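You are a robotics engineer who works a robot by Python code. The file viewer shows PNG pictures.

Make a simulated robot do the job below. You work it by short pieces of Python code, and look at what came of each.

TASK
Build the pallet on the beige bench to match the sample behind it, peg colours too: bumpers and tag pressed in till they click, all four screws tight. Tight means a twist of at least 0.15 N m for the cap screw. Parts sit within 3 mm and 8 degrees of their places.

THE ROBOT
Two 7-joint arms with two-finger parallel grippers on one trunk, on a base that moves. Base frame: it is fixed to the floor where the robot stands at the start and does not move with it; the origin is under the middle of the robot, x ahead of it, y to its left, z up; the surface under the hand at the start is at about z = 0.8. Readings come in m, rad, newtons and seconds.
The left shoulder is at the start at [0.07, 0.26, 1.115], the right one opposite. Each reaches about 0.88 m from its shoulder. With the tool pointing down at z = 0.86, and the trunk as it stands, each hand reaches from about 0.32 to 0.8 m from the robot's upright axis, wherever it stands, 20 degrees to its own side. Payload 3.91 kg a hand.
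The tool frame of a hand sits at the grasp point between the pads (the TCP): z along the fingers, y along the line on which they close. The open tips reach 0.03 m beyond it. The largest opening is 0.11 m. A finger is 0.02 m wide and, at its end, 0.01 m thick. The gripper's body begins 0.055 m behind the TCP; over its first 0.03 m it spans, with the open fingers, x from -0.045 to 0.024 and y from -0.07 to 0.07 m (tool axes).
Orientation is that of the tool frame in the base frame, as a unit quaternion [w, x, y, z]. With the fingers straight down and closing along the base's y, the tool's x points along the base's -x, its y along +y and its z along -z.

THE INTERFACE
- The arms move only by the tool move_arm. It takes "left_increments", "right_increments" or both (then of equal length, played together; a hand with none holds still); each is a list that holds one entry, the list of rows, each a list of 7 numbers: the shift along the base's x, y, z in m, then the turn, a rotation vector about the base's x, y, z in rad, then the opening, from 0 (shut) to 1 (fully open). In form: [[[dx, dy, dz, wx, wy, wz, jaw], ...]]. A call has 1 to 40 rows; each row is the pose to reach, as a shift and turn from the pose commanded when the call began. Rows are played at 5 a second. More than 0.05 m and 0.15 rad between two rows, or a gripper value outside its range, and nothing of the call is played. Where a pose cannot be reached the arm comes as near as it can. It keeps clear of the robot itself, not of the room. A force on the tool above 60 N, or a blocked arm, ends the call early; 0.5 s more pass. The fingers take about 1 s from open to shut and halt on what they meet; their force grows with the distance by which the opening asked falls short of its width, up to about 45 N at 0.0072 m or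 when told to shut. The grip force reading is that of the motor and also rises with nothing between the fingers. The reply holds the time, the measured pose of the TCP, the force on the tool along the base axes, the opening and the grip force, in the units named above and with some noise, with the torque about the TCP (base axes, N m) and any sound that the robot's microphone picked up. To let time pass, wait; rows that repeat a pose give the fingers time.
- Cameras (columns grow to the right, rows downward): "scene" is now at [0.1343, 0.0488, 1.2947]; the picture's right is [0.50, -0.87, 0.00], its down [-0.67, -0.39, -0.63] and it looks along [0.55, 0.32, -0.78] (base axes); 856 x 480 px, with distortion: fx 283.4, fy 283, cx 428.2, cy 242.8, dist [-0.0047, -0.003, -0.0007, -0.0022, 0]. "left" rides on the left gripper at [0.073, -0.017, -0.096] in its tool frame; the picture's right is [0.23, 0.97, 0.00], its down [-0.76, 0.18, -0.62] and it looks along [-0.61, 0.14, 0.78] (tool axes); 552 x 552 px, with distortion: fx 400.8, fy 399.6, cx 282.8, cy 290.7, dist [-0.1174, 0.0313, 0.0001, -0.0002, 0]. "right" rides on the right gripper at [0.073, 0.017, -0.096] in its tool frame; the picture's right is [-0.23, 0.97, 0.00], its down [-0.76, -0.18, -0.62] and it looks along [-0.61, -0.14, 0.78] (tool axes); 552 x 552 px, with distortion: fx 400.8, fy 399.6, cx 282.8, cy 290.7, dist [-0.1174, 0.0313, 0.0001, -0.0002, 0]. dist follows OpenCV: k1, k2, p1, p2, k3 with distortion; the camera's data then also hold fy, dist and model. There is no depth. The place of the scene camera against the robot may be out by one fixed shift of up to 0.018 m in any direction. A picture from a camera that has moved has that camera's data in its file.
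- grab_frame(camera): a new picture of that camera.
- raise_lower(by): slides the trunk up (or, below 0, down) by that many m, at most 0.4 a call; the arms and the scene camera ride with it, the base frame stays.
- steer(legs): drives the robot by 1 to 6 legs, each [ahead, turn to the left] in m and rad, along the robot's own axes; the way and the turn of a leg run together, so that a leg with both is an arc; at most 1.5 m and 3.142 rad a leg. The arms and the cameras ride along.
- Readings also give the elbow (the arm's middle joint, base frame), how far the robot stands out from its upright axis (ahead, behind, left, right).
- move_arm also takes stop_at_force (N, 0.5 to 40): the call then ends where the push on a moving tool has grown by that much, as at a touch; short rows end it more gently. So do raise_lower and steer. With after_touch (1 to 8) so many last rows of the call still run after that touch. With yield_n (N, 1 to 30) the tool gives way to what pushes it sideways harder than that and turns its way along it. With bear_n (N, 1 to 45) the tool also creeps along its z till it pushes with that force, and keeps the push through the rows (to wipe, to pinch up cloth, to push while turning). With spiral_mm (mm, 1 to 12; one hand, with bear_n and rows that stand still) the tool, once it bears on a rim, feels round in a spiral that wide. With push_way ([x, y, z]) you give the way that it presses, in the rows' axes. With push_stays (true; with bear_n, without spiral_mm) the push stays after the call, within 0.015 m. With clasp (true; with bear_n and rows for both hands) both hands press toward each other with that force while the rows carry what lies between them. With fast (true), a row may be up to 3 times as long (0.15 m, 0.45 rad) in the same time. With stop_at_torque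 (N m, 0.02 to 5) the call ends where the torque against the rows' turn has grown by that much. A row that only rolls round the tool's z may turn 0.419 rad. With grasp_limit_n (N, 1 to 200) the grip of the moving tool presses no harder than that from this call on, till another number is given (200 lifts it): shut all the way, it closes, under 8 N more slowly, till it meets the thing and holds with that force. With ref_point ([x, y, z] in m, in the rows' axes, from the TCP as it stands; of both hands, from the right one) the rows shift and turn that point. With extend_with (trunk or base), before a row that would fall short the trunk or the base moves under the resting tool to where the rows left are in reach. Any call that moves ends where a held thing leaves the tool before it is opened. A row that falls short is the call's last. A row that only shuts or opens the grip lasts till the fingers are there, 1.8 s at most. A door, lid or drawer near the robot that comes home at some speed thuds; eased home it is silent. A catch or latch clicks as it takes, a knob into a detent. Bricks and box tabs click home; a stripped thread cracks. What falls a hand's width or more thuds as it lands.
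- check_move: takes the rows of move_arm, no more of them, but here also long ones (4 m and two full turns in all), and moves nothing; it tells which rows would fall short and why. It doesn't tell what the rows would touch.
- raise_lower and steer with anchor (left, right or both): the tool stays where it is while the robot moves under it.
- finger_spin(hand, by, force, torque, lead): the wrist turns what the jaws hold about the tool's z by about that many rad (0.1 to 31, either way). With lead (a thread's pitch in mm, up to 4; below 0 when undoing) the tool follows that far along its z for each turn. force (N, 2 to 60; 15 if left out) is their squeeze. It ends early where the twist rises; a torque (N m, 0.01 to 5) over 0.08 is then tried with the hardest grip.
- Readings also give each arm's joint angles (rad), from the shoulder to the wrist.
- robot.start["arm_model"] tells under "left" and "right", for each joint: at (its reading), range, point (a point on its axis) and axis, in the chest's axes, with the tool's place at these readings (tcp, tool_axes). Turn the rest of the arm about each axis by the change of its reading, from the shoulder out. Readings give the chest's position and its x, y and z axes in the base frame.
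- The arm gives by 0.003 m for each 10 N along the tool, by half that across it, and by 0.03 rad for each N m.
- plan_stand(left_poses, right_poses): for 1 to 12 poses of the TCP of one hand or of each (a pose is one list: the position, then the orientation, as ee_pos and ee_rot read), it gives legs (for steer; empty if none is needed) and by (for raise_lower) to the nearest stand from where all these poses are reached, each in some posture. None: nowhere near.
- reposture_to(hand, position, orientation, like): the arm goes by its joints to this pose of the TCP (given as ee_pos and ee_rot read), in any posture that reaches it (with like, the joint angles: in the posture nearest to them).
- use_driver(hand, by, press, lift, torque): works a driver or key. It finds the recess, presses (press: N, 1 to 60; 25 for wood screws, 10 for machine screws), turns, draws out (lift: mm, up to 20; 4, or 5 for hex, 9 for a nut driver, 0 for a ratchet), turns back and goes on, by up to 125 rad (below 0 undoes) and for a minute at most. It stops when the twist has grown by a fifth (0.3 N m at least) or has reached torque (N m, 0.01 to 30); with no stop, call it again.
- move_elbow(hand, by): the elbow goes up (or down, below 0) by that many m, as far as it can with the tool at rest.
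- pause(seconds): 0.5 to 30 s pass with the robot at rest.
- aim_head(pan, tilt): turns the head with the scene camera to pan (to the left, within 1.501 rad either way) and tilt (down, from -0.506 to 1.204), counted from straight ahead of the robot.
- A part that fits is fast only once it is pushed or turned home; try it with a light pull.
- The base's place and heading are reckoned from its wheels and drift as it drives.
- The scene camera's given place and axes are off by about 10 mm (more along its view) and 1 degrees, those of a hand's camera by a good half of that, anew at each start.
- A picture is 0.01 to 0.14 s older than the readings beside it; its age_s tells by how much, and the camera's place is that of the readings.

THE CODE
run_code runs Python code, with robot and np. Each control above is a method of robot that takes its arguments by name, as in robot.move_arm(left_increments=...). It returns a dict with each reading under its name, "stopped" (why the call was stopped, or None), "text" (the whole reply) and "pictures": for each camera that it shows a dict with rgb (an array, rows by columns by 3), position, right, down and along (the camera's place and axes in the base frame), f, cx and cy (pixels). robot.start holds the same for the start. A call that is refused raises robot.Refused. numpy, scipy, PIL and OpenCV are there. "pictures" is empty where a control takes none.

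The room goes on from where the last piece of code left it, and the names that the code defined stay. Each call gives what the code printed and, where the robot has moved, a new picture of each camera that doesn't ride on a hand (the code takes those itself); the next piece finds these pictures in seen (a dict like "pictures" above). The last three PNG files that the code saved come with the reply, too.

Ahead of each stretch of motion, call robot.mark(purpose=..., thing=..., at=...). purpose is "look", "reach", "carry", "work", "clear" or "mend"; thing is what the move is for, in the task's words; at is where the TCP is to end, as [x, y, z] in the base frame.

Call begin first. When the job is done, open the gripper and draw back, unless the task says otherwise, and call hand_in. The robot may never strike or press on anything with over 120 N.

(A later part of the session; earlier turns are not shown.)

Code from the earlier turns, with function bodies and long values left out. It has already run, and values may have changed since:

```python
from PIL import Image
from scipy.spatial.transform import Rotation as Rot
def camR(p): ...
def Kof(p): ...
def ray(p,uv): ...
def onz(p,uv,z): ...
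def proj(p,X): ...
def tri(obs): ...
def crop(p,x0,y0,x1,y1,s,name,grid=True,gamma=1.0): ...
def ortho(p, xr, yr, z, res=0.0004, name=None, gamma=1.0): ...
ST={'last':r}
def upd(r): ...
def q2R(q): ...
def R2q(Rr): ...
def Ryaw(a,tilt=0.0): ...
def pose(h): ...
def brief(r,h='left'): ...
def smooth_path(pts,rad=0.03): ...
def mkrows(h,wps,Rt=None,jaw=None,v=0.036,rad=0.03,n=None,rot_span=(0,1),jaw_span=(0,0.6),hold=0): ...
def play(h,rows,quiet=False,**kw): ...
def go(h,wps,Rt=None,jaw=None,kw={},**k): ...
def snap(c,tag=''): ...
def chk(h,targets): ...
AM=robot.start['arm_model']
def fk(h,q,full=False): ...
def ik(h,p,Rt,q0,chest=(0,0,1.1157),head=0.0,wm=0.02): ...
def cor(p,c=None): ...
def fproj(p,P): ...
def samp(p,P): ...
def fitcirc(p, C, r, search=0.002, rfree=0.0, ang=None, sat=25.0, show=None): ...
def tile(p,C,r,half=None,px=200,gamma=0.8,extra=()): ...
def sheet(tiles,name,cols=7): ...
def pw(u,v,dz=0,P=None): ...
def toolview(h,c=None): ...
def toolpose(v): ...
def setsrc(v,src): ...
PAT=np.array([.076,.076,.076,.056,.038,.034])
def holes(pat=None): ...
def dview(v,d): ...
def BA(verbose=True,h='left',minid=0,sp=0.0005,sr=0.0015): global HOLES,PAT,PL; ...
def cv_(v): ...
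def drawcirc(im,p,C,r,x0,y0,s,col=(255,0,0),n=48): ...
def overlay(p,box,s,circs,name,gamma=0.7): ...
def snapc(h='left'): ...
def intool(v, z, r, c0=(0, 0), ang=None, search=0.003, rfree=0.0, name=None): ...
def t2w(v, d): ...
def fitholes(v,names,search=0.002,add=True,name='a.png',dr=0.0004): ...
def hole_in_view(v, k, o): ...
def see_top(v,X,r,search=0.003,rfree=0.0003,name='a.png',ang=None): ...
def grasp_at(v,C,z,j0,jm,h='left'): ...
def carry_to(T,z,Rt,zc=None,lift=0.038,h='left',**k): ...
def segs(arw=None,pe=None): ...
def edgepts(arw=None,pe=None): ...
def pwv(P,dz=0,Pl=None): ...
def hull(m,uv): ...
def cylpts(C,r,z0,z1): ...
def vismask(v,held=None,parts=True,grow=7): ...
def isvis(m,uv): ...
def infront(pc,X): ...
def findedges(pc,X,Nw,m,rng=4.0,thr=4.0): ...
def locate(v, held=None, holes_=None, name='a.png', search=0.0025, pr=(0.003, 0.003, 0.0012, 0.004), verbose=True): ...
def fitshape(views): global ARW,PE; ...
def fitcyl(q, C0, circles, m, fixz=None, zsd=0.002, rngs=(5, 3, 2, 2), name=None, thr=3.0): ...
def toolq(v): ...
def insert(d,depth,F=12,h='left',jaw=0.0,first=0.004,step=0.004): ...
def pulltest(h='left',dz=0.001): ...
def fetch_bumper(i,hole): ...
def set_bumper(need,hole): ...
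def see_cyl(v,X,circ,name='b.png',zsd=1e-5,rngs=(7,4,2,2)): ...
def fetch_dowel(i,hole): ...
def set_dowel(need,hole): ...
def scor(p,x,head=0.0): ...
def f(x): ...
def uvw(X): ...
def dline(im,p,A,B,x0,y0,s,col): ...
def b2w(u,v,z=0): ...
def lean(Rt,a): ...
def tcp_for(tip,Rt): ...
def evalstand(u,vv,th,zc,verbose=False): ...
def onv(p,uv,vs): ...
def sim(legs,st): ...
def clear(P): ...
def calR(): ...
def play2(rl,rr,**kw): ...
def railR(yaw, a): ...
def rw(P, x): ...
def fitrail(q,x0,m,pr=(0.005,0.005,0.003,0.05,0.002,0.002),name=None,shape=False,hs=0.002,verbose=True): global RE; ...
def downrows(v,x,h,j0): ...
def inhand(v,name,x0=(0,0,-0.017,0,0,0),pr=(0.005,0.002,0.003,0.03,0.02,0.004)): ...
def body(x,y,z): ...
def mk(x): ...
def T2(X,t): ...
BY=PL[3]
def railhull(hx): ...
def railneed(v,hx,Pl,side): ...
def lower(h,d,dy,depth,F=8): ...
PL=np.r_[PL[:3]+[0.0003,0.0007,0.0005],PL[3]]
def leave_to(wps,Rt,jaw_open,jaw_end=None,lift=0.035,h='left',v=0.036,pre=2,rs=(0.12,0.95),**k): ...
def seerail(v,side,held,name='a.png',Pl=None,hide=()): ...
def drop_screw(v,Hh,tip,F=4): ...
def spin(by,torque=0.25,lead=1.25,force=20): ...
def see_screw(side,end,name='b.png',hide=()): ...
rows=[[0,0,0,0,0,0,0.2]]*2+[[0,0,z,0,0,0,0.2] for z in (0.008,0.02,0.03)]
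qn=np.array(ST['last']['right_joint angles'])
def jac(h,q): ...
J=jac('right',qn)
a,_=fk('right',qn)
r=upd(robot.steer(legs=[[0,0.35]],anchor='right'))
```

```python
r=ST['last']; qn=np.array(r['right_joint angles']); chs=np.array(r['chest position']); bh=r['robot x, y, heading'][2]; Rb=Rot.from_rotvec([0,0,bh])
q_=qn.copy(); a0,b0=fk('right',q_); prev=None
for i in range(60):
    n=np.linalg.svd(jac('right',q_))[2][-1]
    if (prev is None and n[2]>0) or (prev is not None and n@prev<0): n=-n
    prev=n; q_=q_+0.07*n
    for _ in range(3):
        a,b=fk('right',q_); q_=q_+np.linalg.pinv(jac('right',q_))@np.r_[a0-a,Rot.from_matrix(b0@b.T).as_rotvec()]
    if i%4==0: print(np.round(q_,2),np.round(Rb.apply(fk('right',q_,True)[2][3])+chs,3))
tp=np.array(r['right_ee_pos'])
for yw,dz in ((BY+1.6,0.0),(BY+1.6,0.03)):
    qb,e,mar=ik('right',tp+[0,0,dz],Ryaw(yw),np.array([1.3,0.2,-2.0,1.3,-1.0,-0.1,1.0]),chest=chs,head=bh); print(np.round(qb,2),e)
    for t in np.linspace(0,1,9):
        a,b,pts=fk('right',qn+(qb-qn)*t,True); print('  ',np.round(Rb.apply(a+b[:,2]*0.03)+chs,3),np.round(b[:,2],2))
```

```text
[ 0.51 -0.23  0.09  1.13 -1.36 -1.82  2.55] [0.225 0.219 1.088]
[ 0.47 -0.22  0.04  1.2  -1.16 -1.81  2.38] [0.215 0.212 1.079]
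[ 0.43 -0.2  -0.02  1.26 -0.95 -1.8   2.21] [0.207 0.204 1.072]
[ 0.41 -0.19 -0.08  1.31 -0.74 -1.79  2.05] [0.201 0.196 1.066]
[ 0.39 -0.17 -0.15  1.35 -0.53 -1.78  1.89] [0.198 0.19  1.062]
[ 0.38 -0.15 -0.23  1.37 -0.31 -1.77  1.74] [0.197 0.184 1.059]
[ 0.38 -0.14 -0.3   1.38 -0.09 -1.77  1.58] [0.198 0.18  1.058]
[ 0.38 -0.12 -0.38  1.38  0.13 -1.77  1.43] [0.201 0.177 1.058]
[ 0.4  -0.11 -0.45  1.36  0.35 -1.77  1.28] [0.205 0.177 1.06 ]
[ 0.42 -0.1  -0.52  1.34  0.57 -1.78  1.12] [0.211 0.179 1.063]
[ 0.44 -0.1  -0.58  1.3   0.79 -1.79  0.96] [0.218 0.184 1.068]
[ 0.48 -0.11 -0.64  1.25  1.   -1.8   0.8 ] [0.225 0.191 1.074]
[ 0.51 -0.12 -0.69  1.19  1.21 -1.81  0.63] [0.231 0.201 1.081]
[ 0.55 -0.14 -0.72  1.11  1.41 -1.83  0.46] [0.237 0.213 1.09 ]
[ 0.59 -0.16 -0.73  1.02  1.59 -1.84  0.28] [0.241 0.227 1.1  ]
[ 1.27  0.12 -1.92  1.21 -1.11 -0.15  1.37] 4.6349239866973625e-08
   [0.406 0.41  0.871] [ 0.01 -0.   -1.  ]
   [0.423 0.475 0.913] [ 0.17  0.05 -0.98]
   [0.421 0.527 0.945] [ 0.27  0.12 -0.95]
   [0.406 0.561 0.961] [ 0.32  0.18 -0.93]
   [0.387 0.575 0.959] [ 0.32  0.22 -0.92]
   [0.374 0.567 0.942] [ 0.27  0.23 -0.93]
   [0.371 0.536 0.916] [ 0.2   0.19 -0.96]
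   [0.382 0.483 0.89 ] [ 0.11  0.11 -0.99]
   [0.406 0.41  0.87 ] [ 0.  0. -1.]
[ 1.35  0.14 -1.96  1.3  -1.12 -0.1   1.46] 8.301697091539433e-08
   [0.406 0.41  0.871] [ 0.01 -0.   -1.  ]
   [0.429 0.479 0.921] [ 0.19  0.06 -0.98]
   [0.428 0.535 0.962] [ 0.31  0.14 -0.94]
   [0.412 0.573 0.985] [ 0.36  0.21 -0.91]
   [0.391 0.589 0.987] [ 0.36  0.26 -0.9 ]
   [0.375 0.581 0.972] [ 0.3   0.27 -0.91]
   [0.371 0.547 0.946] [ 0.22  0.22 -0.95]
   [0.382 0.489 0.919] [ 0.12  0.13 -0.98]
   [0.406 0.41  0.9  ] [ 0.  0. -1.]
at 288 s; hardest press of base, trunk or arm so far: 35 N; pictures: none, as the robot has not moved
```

```python
YT=BY+1.9
tgt=tp+[0,0,0.02]
qb,e,mar=ik('right',tgt,Ryaw(YT),np.array([1.3,0.2,-2.0,1.3,-1.0,-0.1,1.0]),chest=chs,head=bh); print(np.round(qb,2))
r=upd(robot.reposture_to(hand='right',position=[float(x) for x in tgt],orientation=R2q(Ryaw(YT)),like=[float(x) for x in qb])); brief(r,'right'); print(r['right_joint angles'],r['right_elbow'],r['chest position'])
v=snapc('right'); Pl=locate(v,None,[],pr=(0.005,0.005,0.0012,0.015))
```

```text
[ 1.34  0.13 -1.97  1.28 -1.1  -0.1   1.14]
right t 291.7 pos [0.4064, 0.4091, 0.92] ypr [ 1.1974e+02 -1.0000e-01 -6.0000e-02] F [0.3, -0.4, -0.4] T [-0.04, 0.03, -0.03] gap 0.022 gf 0.0 | stopped: None ['hardest press of base, trunk or arm so far: 35 N', 'stops so far: 2']
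[1.318, 0.136, -1.93, 1.272, -1.124, -0.129, 1.119] [0.4135, 0.1978, 1.2904] [-0.1033, 0.2468, 1.3956]
plate-PL mm [-0.53 -0.78 -0.4 ] deg -0.28 sd [0.11 0.13 0.38] edges 120 []
at 292 s; hardest press of base, trunk or arm so far: 35 N; pictures: scene, a.png
```

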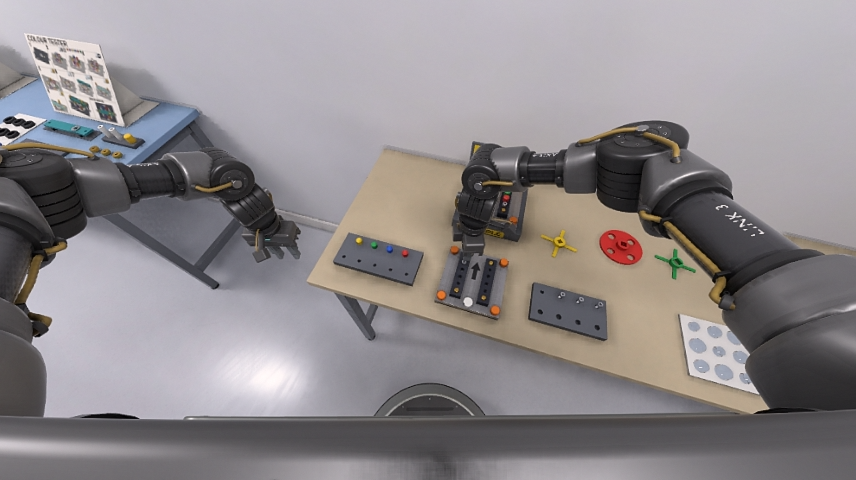

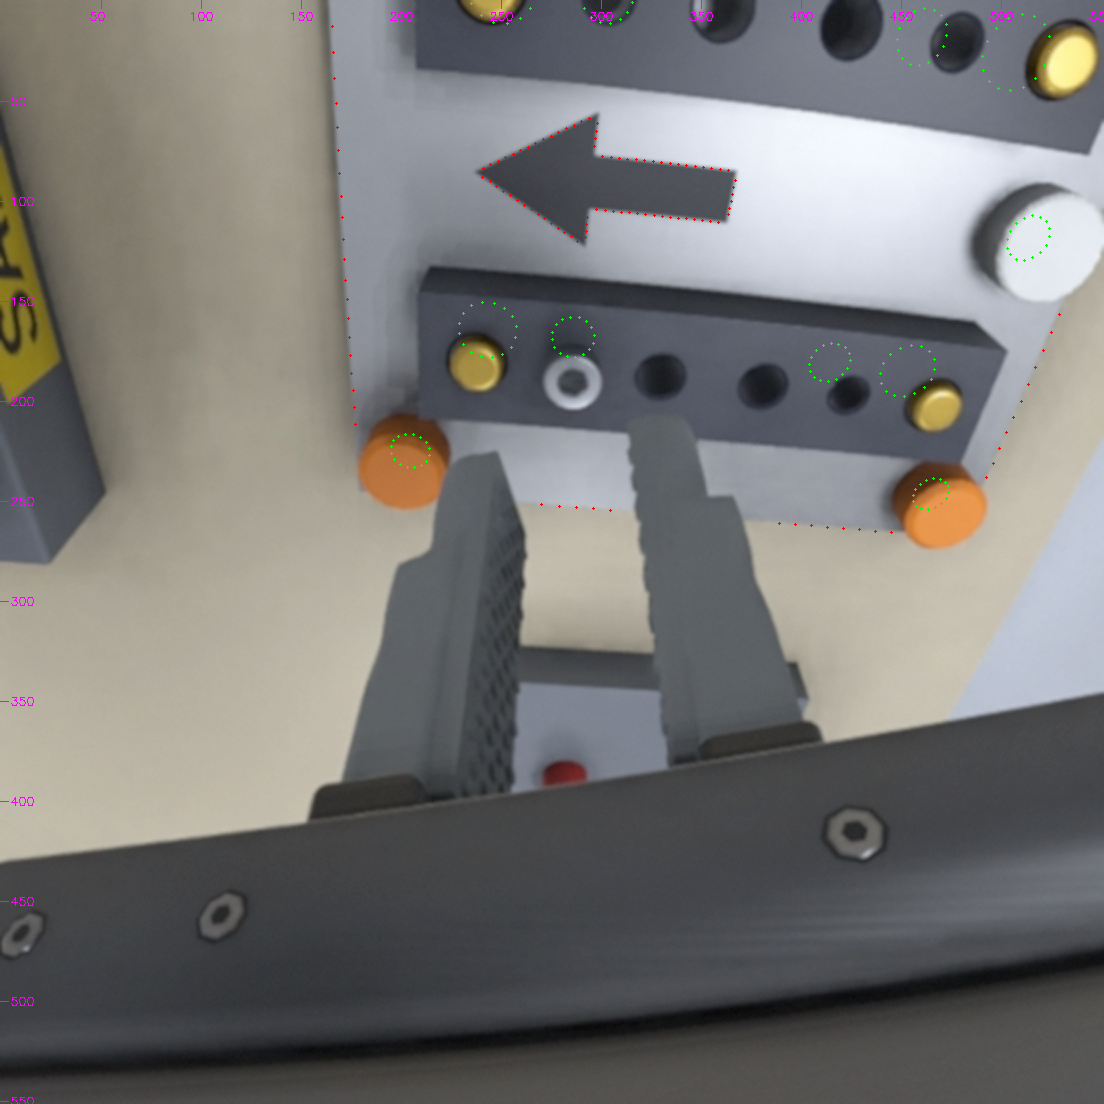

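```python
print(PL,PAT)
v=snapc('right')
crop(v,0,0,552,552,2,'c.png',gamma=0.7)
sc=robot.grab_frame(camera='scene')['pictures']['scene']; Image.fromarray(sc['rgb']).save('s.png')
```

```text
[0.38047078 0.36619779 0.81965892 0.18925292] [0.07625299 0.07483369 0.07467895 0.05578777 0.03789511 0.03389526]
at 292 s; hardest press of base, trunk or arm so far: 35 N; pictures: c.png, s.png
```

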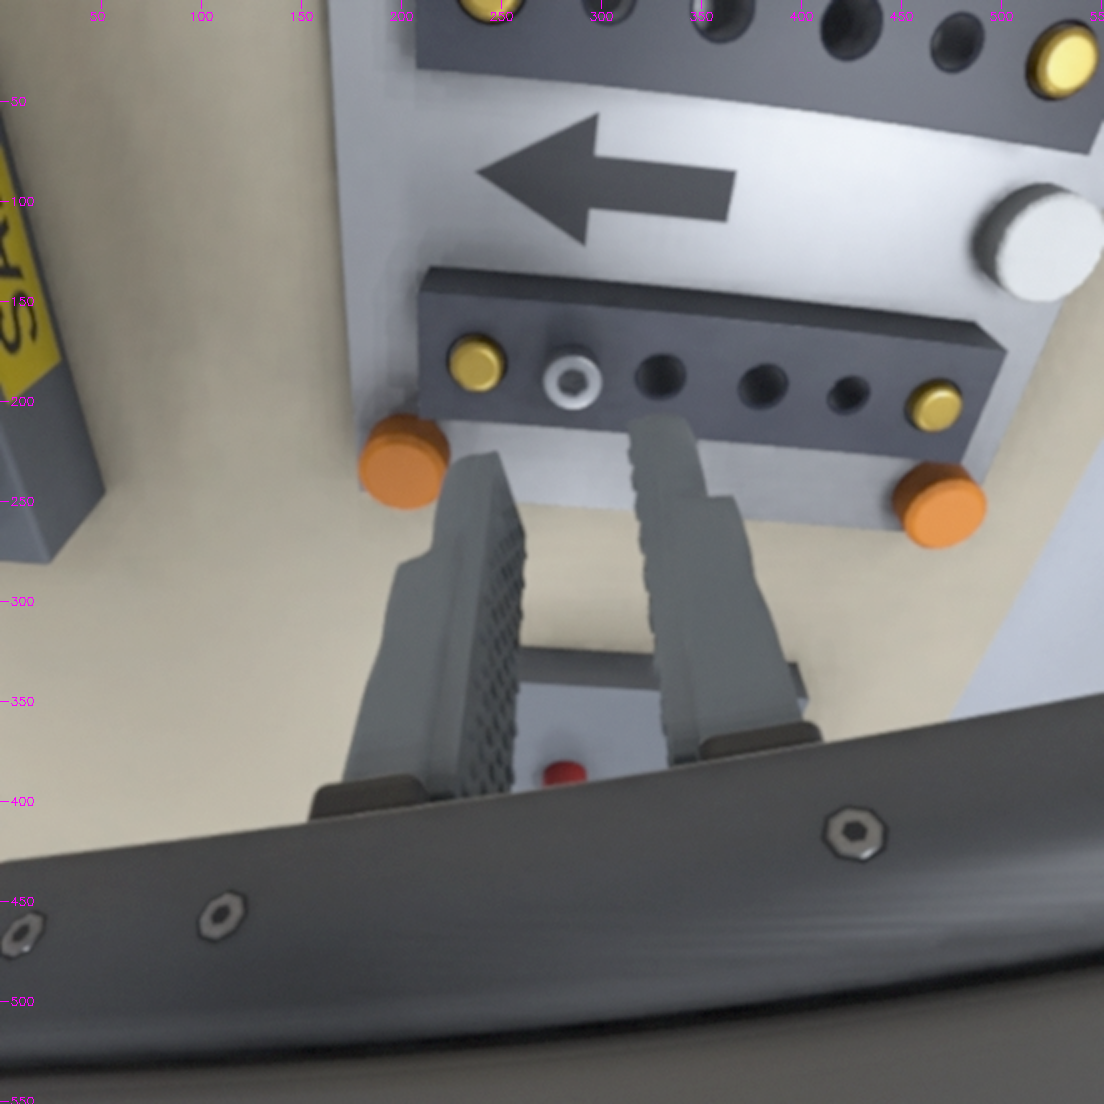

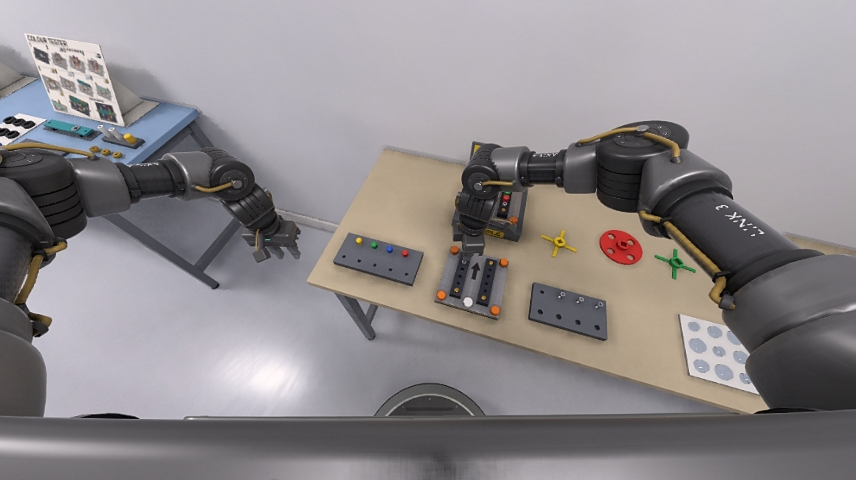

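```python
v=snapc('right'); pc=cor(v)
xr,Pl=seerail(v,+1,None,hide=[(PAT[5],PAT[4],0.0068,0.02,0.029)])
Hh=rw([(PAT[5],0)],xr)[0]
C,rf=see_top(v,Hh+[0,0,0.008],0.0062,name='b.png')
print('hole',Hh,'tcp',v['tcp'],'hole-tcp',np.round((Hh-v['tcp'])*1e3,2))
print(np.array(AM['right']['range']))
```

```text
plate-PL mm [-0.52 -0.82 -0.34] deg -0.19 sd [0.1  0.12 0.39] edges 119 []
rail [0.3738 0.4028 0.8397] [10.64  0.   -0.02] sd [0.1  0.1  0.22] [0.09 0.11 0.12] size [0.0695 0.0158] edges 96 [(-0.0558, [-0.1, -0.2]), (-0.0339, [-0.0, -0.2]), (-0.0124, [-0.1, -0.3]), (0.0124, [0.0, -0.1]), (0.0558, [-0.1, 0.5])]
rail - plate model mm [0.8  0.16 0.15]
top [0.4065 0.4087 0.8477] r 0.00648 score 0.69 from tcp mm [  0.12  -0.4  -72.33]
hole [0.40706282 0.40903201 0.83967013] tcp [0.4064 0.4091 0.92  ] hole-tcp [ 6.600e-01 -7.000e-02 -8.033e+01]
[[-1.15192  2.96706]
 [-0.40143  2.56563]
 [-2.56563  2.56563]
 [ 0.03491  2.51327]
 [-1.46608  1.46608]
 [-2.00713  2.00713]
 [-3.00197  3.00197]]
at 292 s; hardest press of base, trunk or arm so far: 35 N; pictures: a.png, b.png
```

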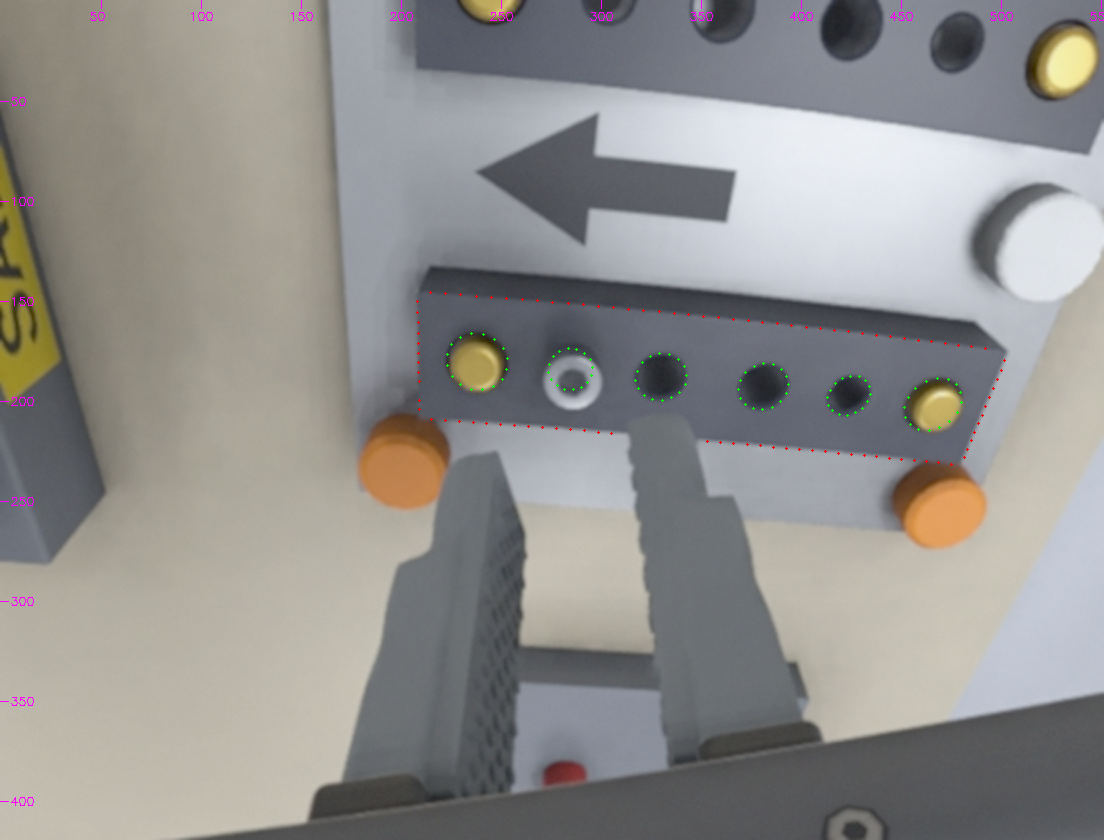

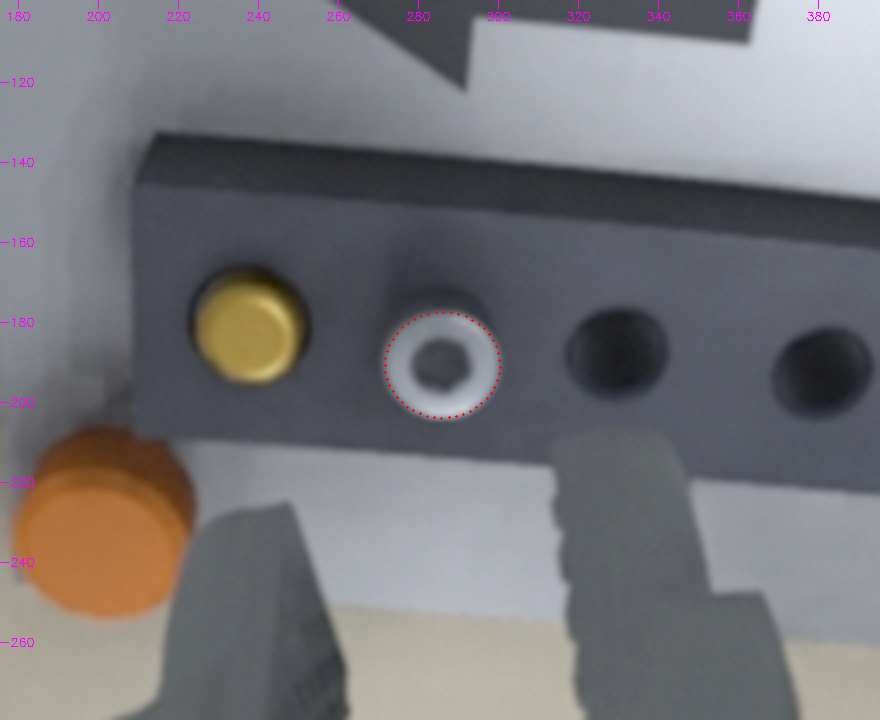

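```python
Cs=(C+Hh)/2; zt=Hh[2]+0.0332
robot.mark(purpose='reach',thing='first screw',at=[float(Cs[0]),float(Cs[1]),float(zt)])
d=np.array([Cs[0],Cs[1],zt])-v['tcp']
rows=[[float(d[0]*a),float(d[1]*a),float(d[2]*b),0,0,0,0.2] for a,b in ((0.5,0.25),(1,0.6),(1,0.88),(1,1),(1,1))]
r=play('right',rows)
print(r['right_joint angles'])
v2=snapc('right'); crop(v2,130,60,450,330,3,'a.png',gamma=0.7)
```

```text
right t 293.2 pos [0.4071, 0.4097, 0.8737] ypr [ 1.1974e+02 -6.0000e-02  1.0000e-01] F [0.5, -0.4, 1.9] T [-0.05, -0.02, 0.02] gap 0.0219 gf 0.1 | stopped: None ["right joints allow a turn about the tool's z of: [2.443, -4.363]", 'hardest press of base, trunk or arm so far: 35 N', 'stops so far: 2']
[1.234, 0.094, -1.965, 1.122, -1.047, -0.129, 1.03]
at 293 s; hardest press of base, trunk or arm so far: 35 N; pictures: scene, a.png
```

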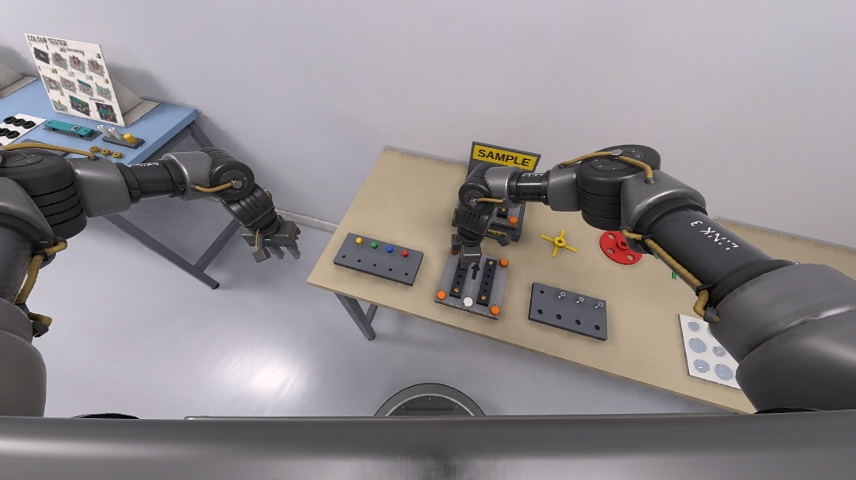

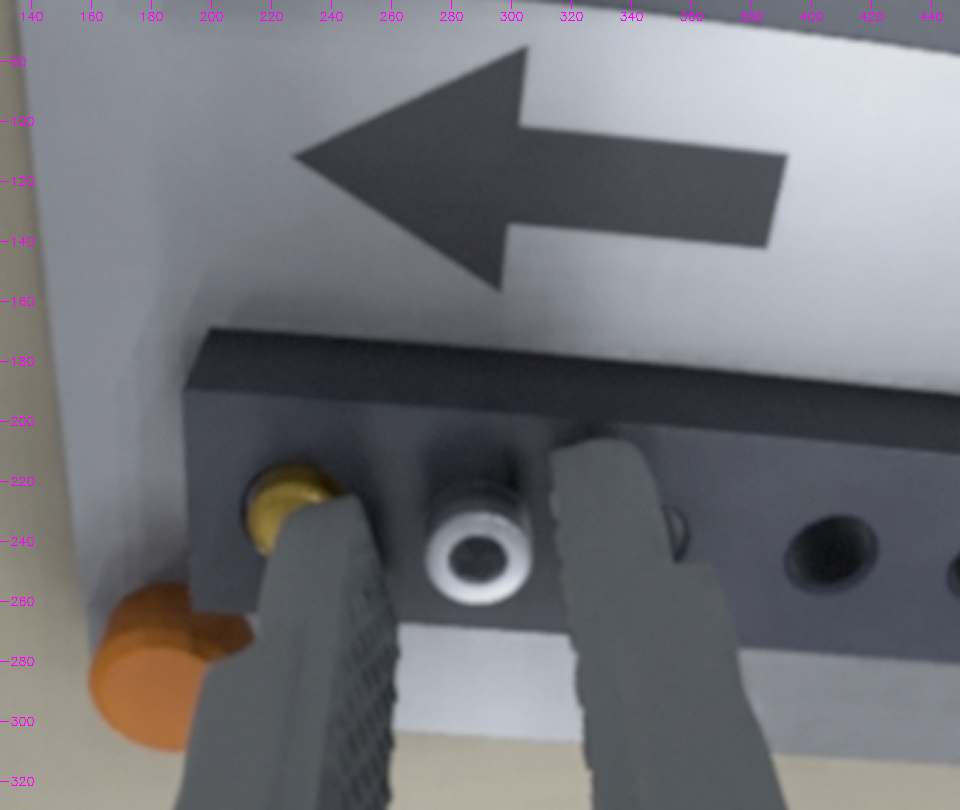

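```python
r=upd(robot.pause(seconds=0.6)); brief(r,'right')
v2=snapc('right'); pc=cor(v2)
xr2,Pl2=seerail(v2,+1,None,hide=[(PAT[5],PAT[4],0.0068,0.02,0.029)])
H2=rw([(PAT[5],0)],xr2)[0]; print('hole-tcp',np.round((H2-v2['tcp'])*1e3,2))
C2,rf=see_top(v2,H2+[0,0,0.008],0.0063,name='b.png')
# dowel height from the earlier view: near dowel of the left rail
pcv=cor(v)
for e in (1,-1):
    D=rw([(e*PAT[3],0)],xr)[0]
    Cd,rd,s=fitcirc(pcv,D+[0,0,0.003],0.0047,search=0.002,rfree=0.0004)
    dd=ray(pcv,fproj(pcv,Cd)); o=pcv['position']; t=np.dot(D[:2]-o[:2],dd[:2])/np.dot(dd[:2],dd[:2]); top=o+dd*t
    print(e,rd,s,'dowel top above rail',np.round((top-D)*1e3,2))
```

```text
right t 293.8 pos [0.407, 0.4096, 0.8736] ypr [ 1.1974e+02 -1.0000e-01 -6.0000e-02] F [-0.4, -0.4, 3.0] T [0.02, -0.04, 0.0] gap 0.0219 gf 0.1 | stopped: None ['hardest press of base, trunk or arm so far: 35 N', 'stops so far: 2']
plate-PL mm [-0.67 -0.6   0.26] deg -0.1 sd [0.09 0.12 0.29] edges 113 []
rail [0.3737 0.403  0.8401] [ 1.07e+01 -1.00e-02 -2.00e-02] sd [0.1  0.1  0.18] [0.1  0.11 0.12] size [0.0695 0.0158] edges 80 [(-0.0558, [-0.3, -0.6]), (-0.0339, [0.2, -0.4]), (-0.0124, [-0.2, -0.2])]
rail - plate model mm [0.92 0.15 0.01]
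hole-tcp [-3.000e-02 -3.300e-01 -3.347e+01]
top [0.4064 0.4089 0.8481] r 0.00631 score 0.7 from tcp mm [ -0.6   -0.71 -25.47]
1 0.00571751919685935 0.6088590025901794 dowel top above rail [0.05 0.   3.22]
-1 0.005271059389993038 0.6448957920074463 dowel top above rail [-0.08 -0.15  3.86]
at 294 s; hardest press of base, trunk or arm so far: 35 N; pictures: scene, a.png, b.png
```

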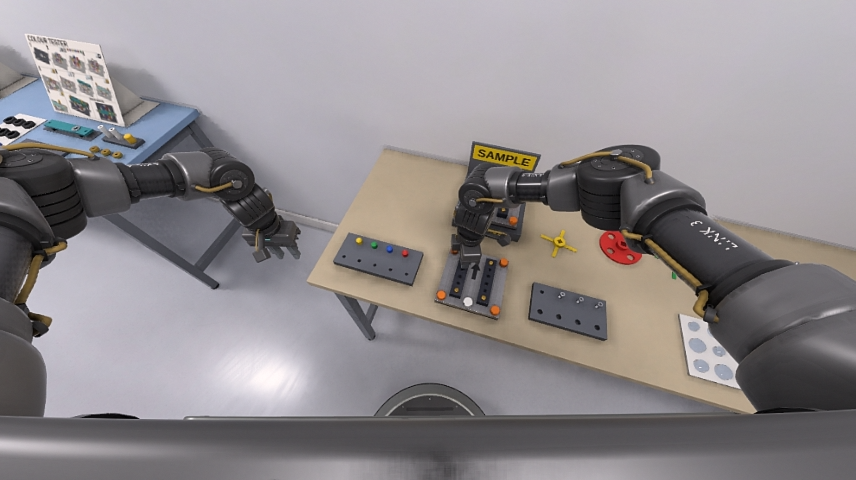

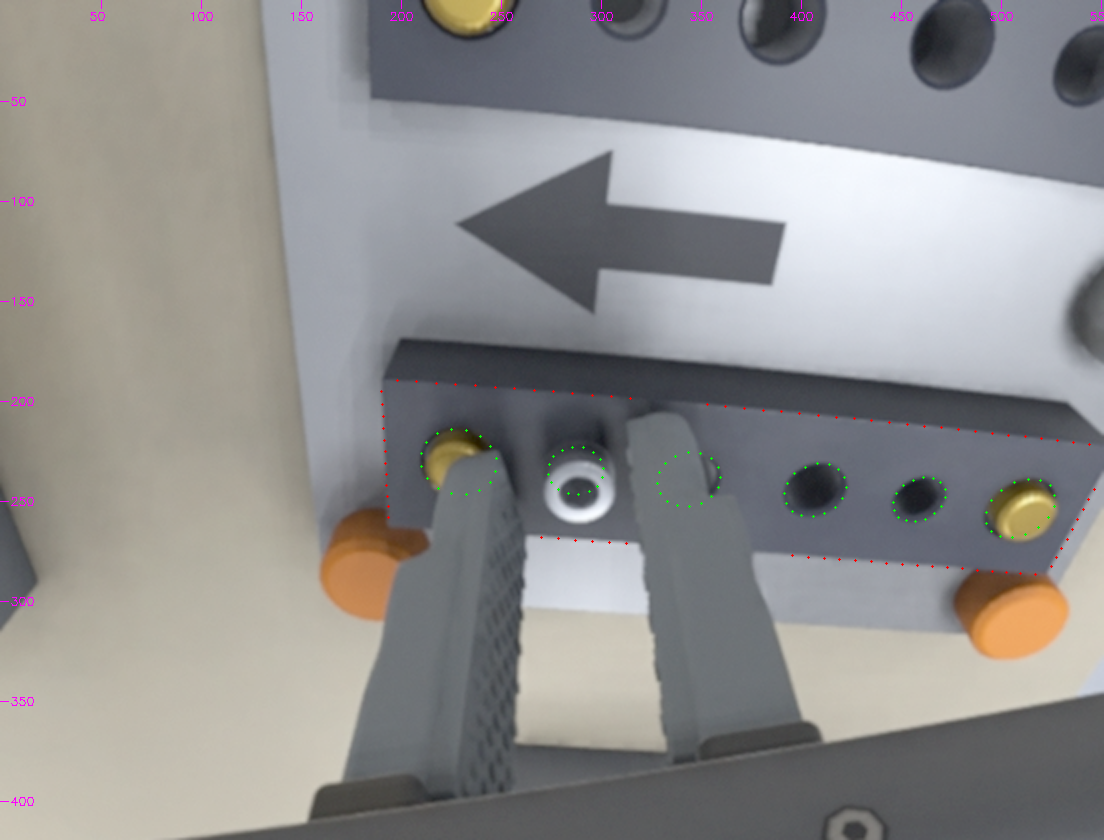

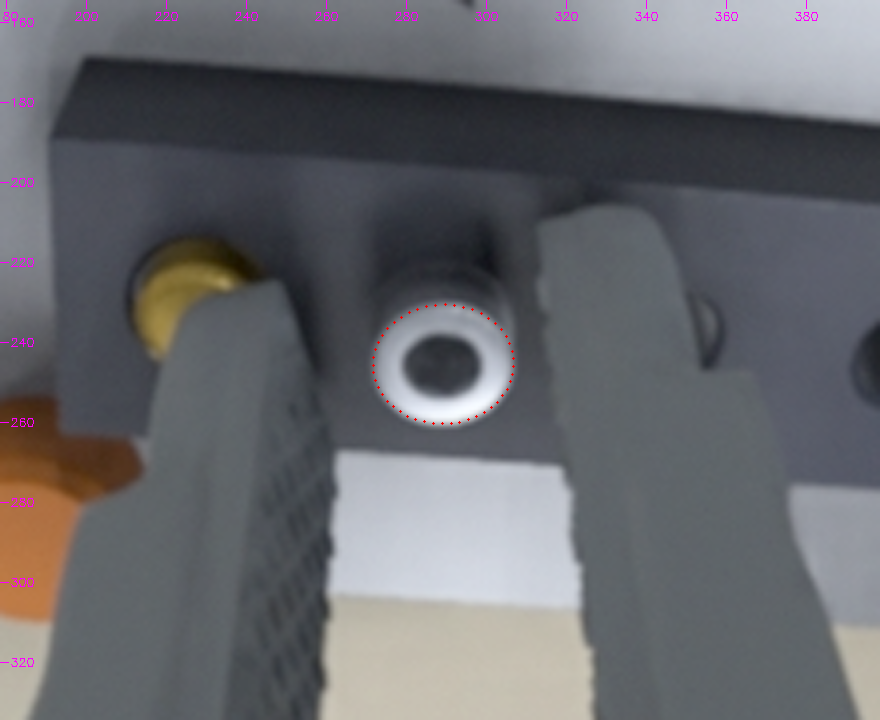

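```python
robot.mark(purpose='work',thing='first screw',at=[0.4067,0.4091,0.8743])
r=play('right',[[-0.0003,-0.0005,0.0014,0,0,0,0.2]])
r=spin(4.0,torque=0.22,lead=0.6,force=20)
print(r['text'])
```

```text
right t 294.2 pos [0.4075, 0.4092, 0.8729] ypr [ 1.1974e+02 -6.0000e-02  1.0000e-01] F [0.2, 0.6, -0.2] T [0.05, -0.02, -0.03] gap 0.0222 gf 0.1 | stopped: None ["right joints allow a turn about the tool's z of: [2.443, -4.363]", 'hardest press of base, trunk or arm so far: 35 N', 'stops so far: 2']
right t 319.9 pos [0.4058, 0.4088, 0.8746] ypr [ 7.046e+01 -7.000e-02 -9.000e-02] F [0.2, -0.1, 0.0] T [0.01, -0.01, -0.03] gap 0.0185 gf 0.0 | stopped: None ['hardest press of base, trunk or arm so far: 35 N', 'stops so far: 2', 'fingers rolled: 3.997', 'strokes: 4']
[0.977, 0.133, -1.333, 1.012, -1.347, -0.567, 1.573]
time: 319.9
left_ee_pos: [0.172, 0.8293, 0.924]
left_ee_rot: [-0.002, -0.237, 0.971, 0.001]
left_contact_force: [-0.1, 0.8, 0.6]
left_mean force: [-0.24, -0.06, 0.11]
left_torque: [0.0, 0.01, -0.01]
left_finger_gap: 0.0331
left_finger_force: 0.1
left_joint angles: [1.335, 0.749, -1.944, 1.414, -1.025, -0.091, 2.238]
left_elbow: [-0.0232, 0.8509, 1.3191]
right_ee_pos: [0.4058, 0.4088, 0.8746]
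right_ee_rot: [0.0, -0.577, 0.817, -0.001]
right_contact_force: [0.2, -0.1, 0.0]
right_mean force: [-0.2, -0.04, 0.47]
right_torque: [0.01, -0.01, -0.03]
right_finger_gap: 0.0185
right_finger_force: 0.0
right_joint angles: [0.977, 0.133, -1.333, 1.012, -1.347, -0.567, 1.573]
right_elbow: [0.3716, 0.1783, 1.1891]
trunk travel left (down, up): [-0.906, 0.034]
robot x, y, heading: [-0.1047, 0.2452, 0.487]
stands out: [0.619, 0.284, 0.576, 0.359]
chest position: [-0.1043, 0.2472, 1.3968]
chest axes: [[0.8834, 0.4686, -0.0002], [-0.4686, 0.8834, -0.0002], [0.0, 0.0003, 1.0]]
head pan, tilt: [0.002, 1.0]
hardest press of base, trunk or arm so far: 35 N
stops so far: 2
fingers rolled: 3.997
strokes: 4
at 320 s; hardest press of base, trunk or arm so far: 35 N; pictures: scene
```

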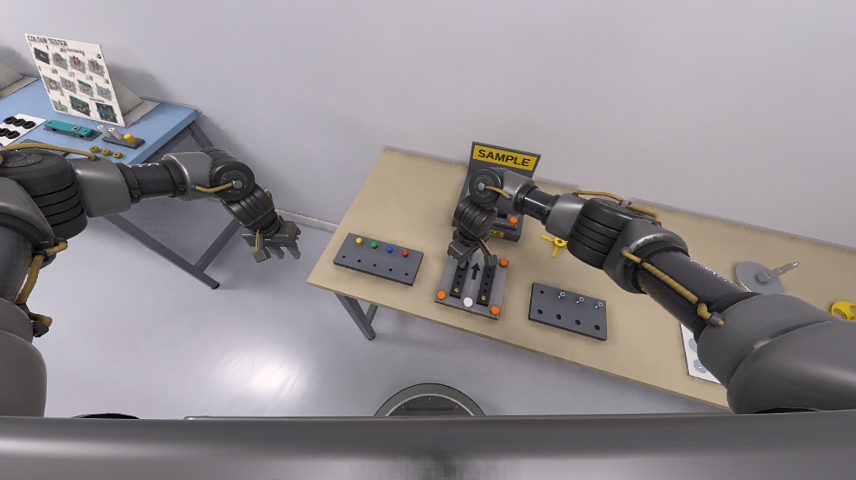

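```python
v3,H3,top3=see_screw(+1,+1,name='b.png',hide=[(PAT[5],PAT[4],0.0068,0.02,0.029)])
crop(v3,250,205,330,285,12,'c.png',gamma=0.6)
crop(v2,250,205,330,285,12,'d.png',gamma=0.6)
```

```text
plate-PL mm [-0.74  0.2  -0.17] deg -0.08 sd [0.13 0.11 0.29] edges 114 []
rail [0.3732 0.404  0.8393] [10.8   0.02 -0.03] sd [0.13 0.14 0.34] [0.11 0.12 0.12] size [0.0695 0.0158] edges 63 [(-0.0558, [0.4, 0.0]), (-0.0339, [0.1, -0.2]), (-0.0124, [-0.3, -0.4])]
rail - plate model mm [ 0.56  0.34 -0.34]
hole in tool [  1.7   -0.1  -35.26]
head top above rail mm 7.23 side miss [-0.19  0.12] score 0.6
at 320 s; hardest press of base, trunk or arm so far: 35 N; pictures: b.png, c.png, d.png
```

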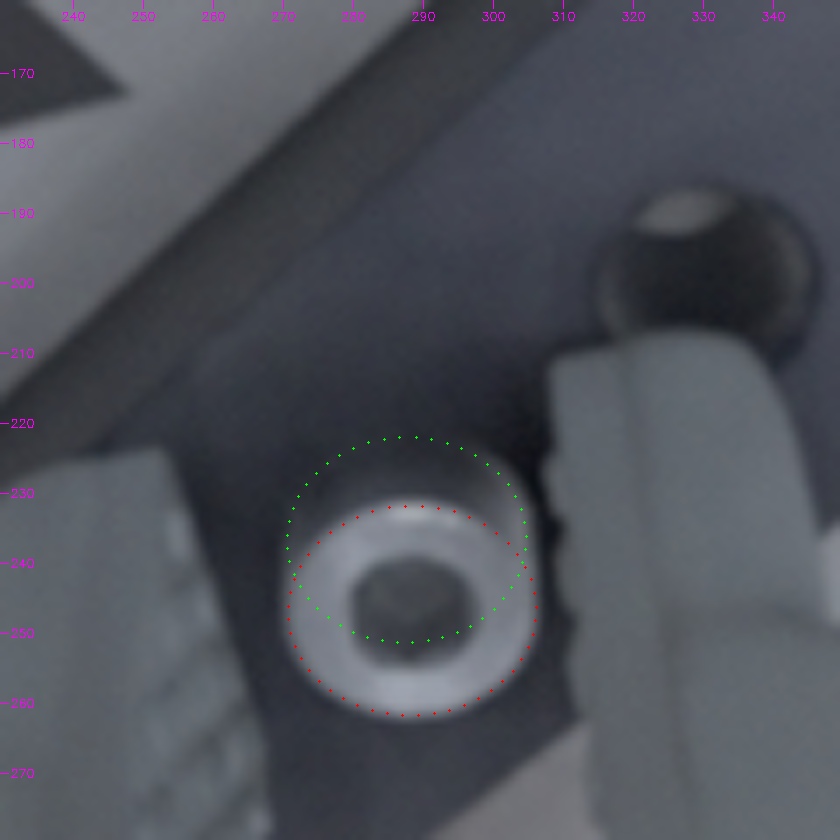

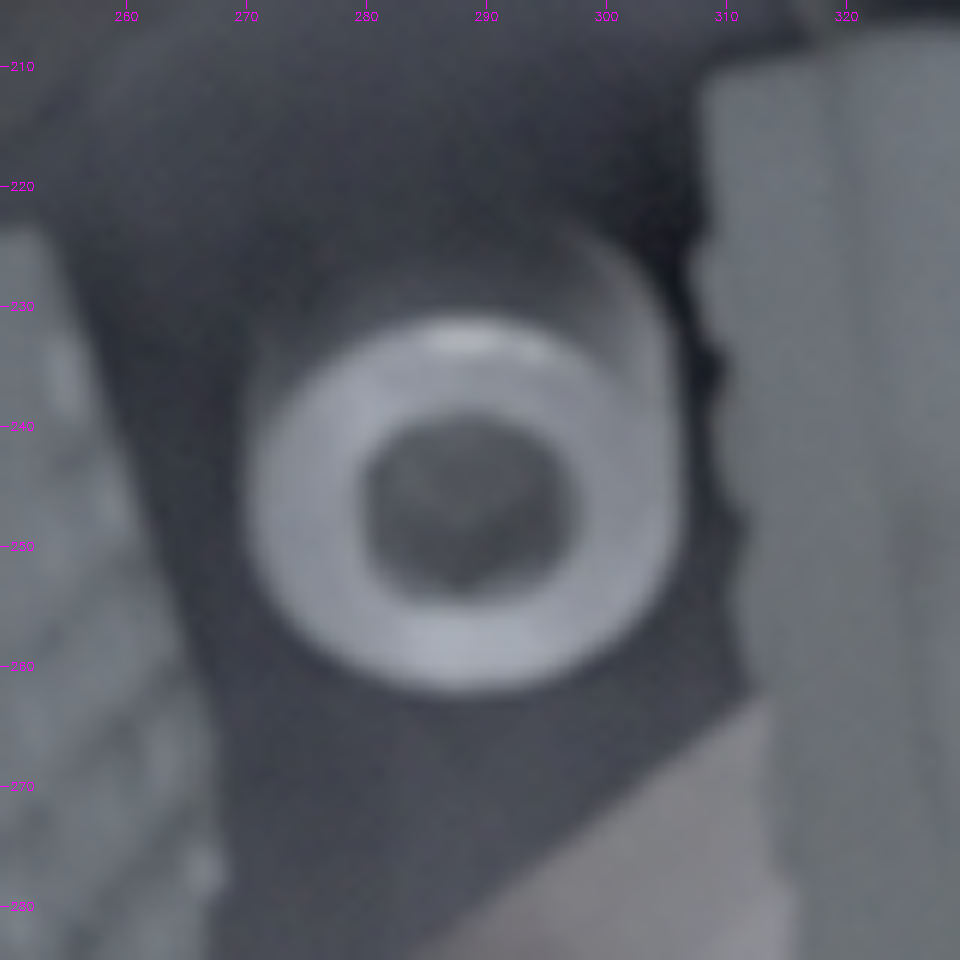

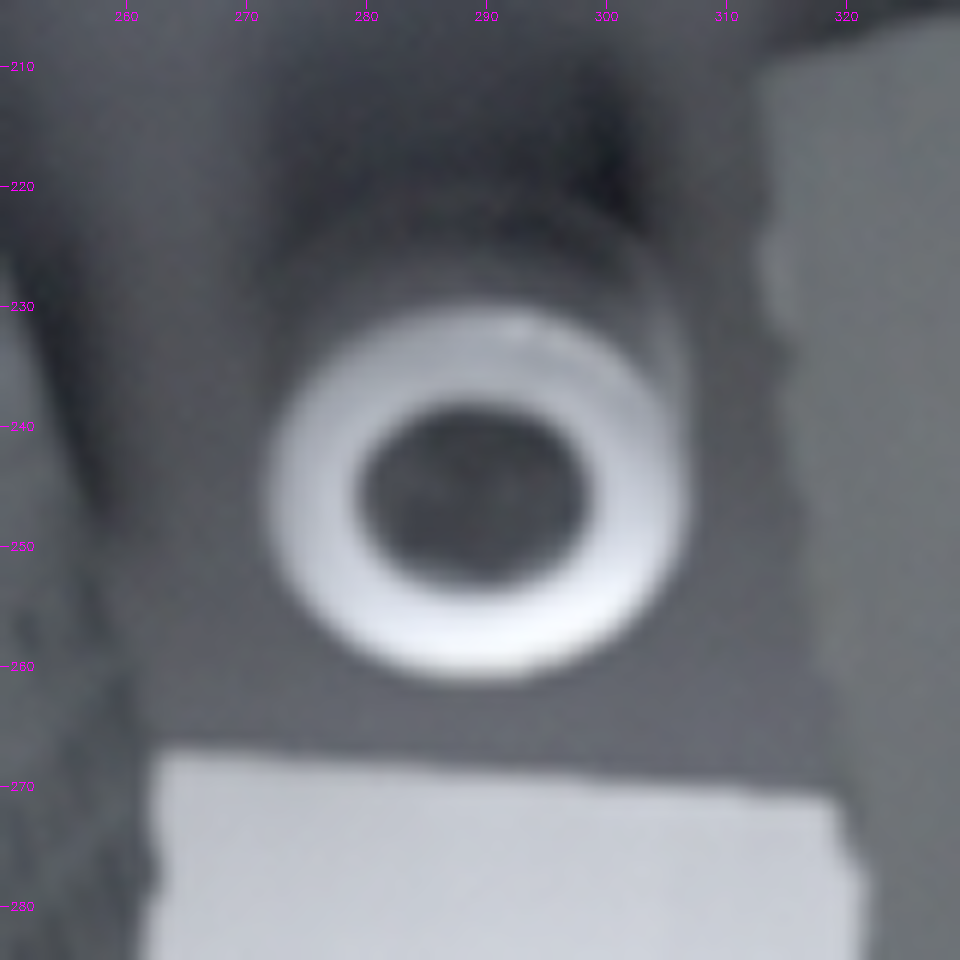

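```python
def torq(h='right',n=8):
    T=[];F=[]
    for i in range(n):
        r=robot.grab_frame(camera=h)
        if h+'_torque' not in r: return None
        T.append(r[h+'_torque']); F.append(r[h+'_contact_force'])
    return np.round(np.mean(T,0),3),np.round(np.mean(F,0),2)
print(robot.grab_frame(camera='right').keys())
d=H3-v3['tcp']; print(np.round(d*1e3,2))
robot.mark(purpose='reach',thing='first screw',at=[float(H3[0]),float(H3[1]),float(H3[2]+0.0322)])
dz=d[2]+0.0322
rows=[[float(d[0]*a),float(d[1]*a),float(dz*b),0,0,-0.38*c,j] for a,b,c,j in ((0.5,0,0.35,0.17),(1,0,0.7,0.17),(1,0.5,1,0.17),(1,1,1,0.17),(1,1,1,0.17))]
r=play('right',rows); print(r['right_joint angles'])
v4=snapc('right'); crop(v4,200,160,380,320,5,'a.png',gamma=0.6)
```

```text
dict_keys(['stopped', 'text', 'taken', 'pictures'])
[  0.7    1.51 -35.27]
right t 321.1 pos [0.4061, 0.4105, 0.8702] ypr [48.77  0.06 -0.15] F [-0.1, 0.0, 0.0] T [-0.02, -0.02, -0.01] gap 0.0185 gf 0.0 | stopped: None ["right joints allow a turn about the tool's z of: [1.222, -5.585]", 'hardest press of base, trunk or arm so far: 35 N', 'stops so far: 2']
[0.967, 0.122, -1.312, 0.988, -1.344, -0.583, 1.925]
at 321 s; hardest press of base, trunk or arm so far: 35 N; pictures: scene, a.png
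```

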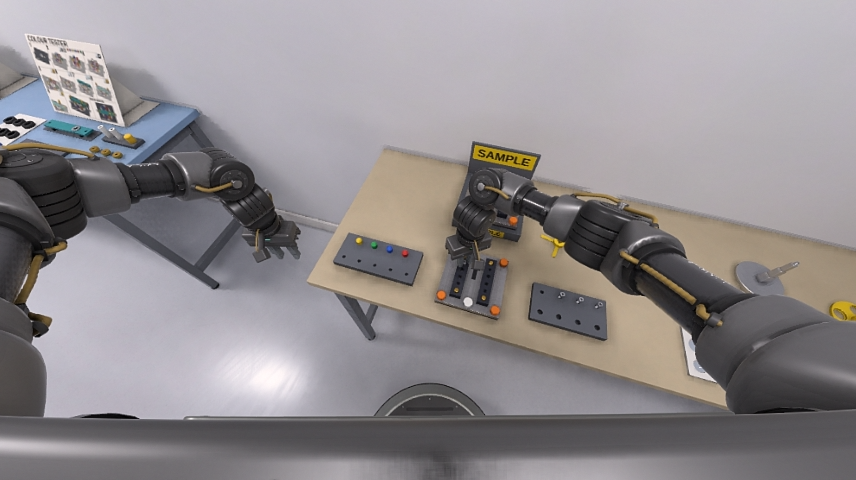

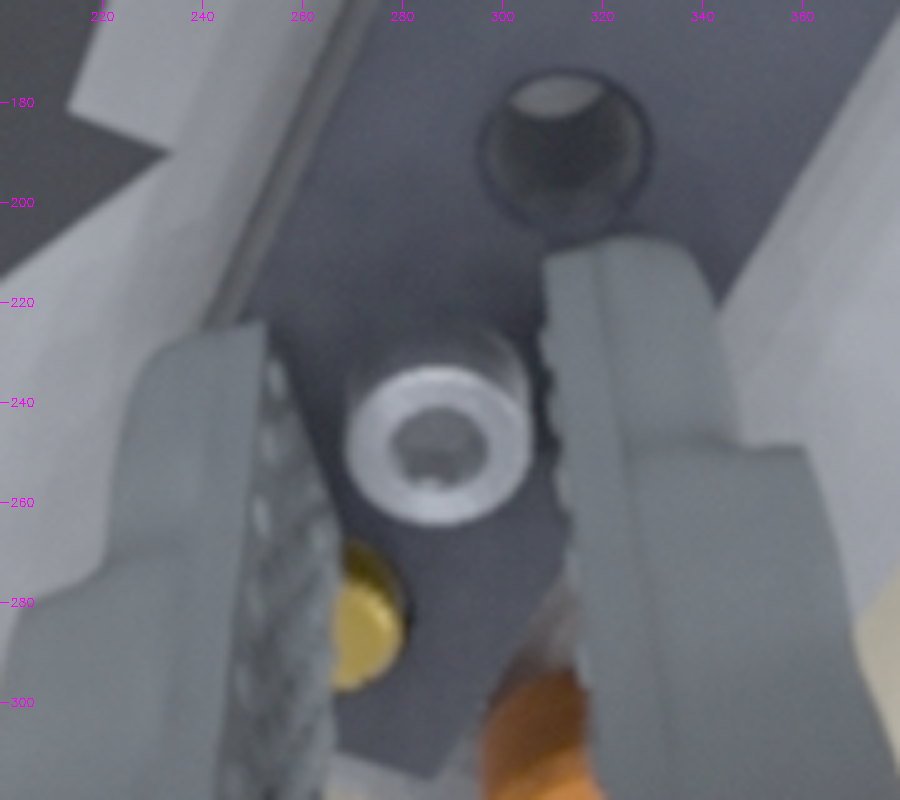

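```python
robot.mark(purpose='work',thing='first screw',at=[0.4061,0.4105,0.8707])
r=play('right',[[0,0,0.0005,0,0,0,0]]*3,grasp_limit_n=200)
rows=[[0,0,0,0,0,-0.035*(i+1),0] for i in range(26)]
r=play('right',rows,stop_at_torque=0.22); print(r['right_joint angles'])
v5=snapc('right'); crop(v5,100,60,480,380,3,'a.png',gamma=0.6)
```

```text
right t 322.7 pos [0.4064, 0.4106, 0.8705] ypr [48.77  0.1  -0.05] F [-2.1, 1.4, -2.5] T [0.01, 0.02, -0.03] gap 0.0114 gf 45.2 | stopped: None ["right joints allow a turn about the tool's z of: [1.222, -5.585]", 'hardest press of base, trunk or arm so far: 35 N', 'stops so far: 2']
right t 324.9 pos [0.4065, 0.4107, 0.8707] ypr [40.97  0.28 -0.23] F [-1.8, -1.9, 0.6] T [0.01, 0.02, -0.07] gap 0.0117 gf 44.7 | stopped: stopped in row 6 (right hand): the torque grew by the amount asked; the commanded pose is now the measured one ["right joints allow a turn about the tool's z of: [1.222, -5.76]", 'hardest press of base, trunk or arm so far: 35 N', 'stops so far: 2', 'stopped in row 6 (right hand): the torque grew by the amount asked; the commanded pose is now the measured one']
[0.956, 0.119, -1.278, 0.972, -1.356, -0.602, 2.037]
at 325 s; hardest press of base, trunk or arm so far: 35 N; pictures: scene, a.png
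```

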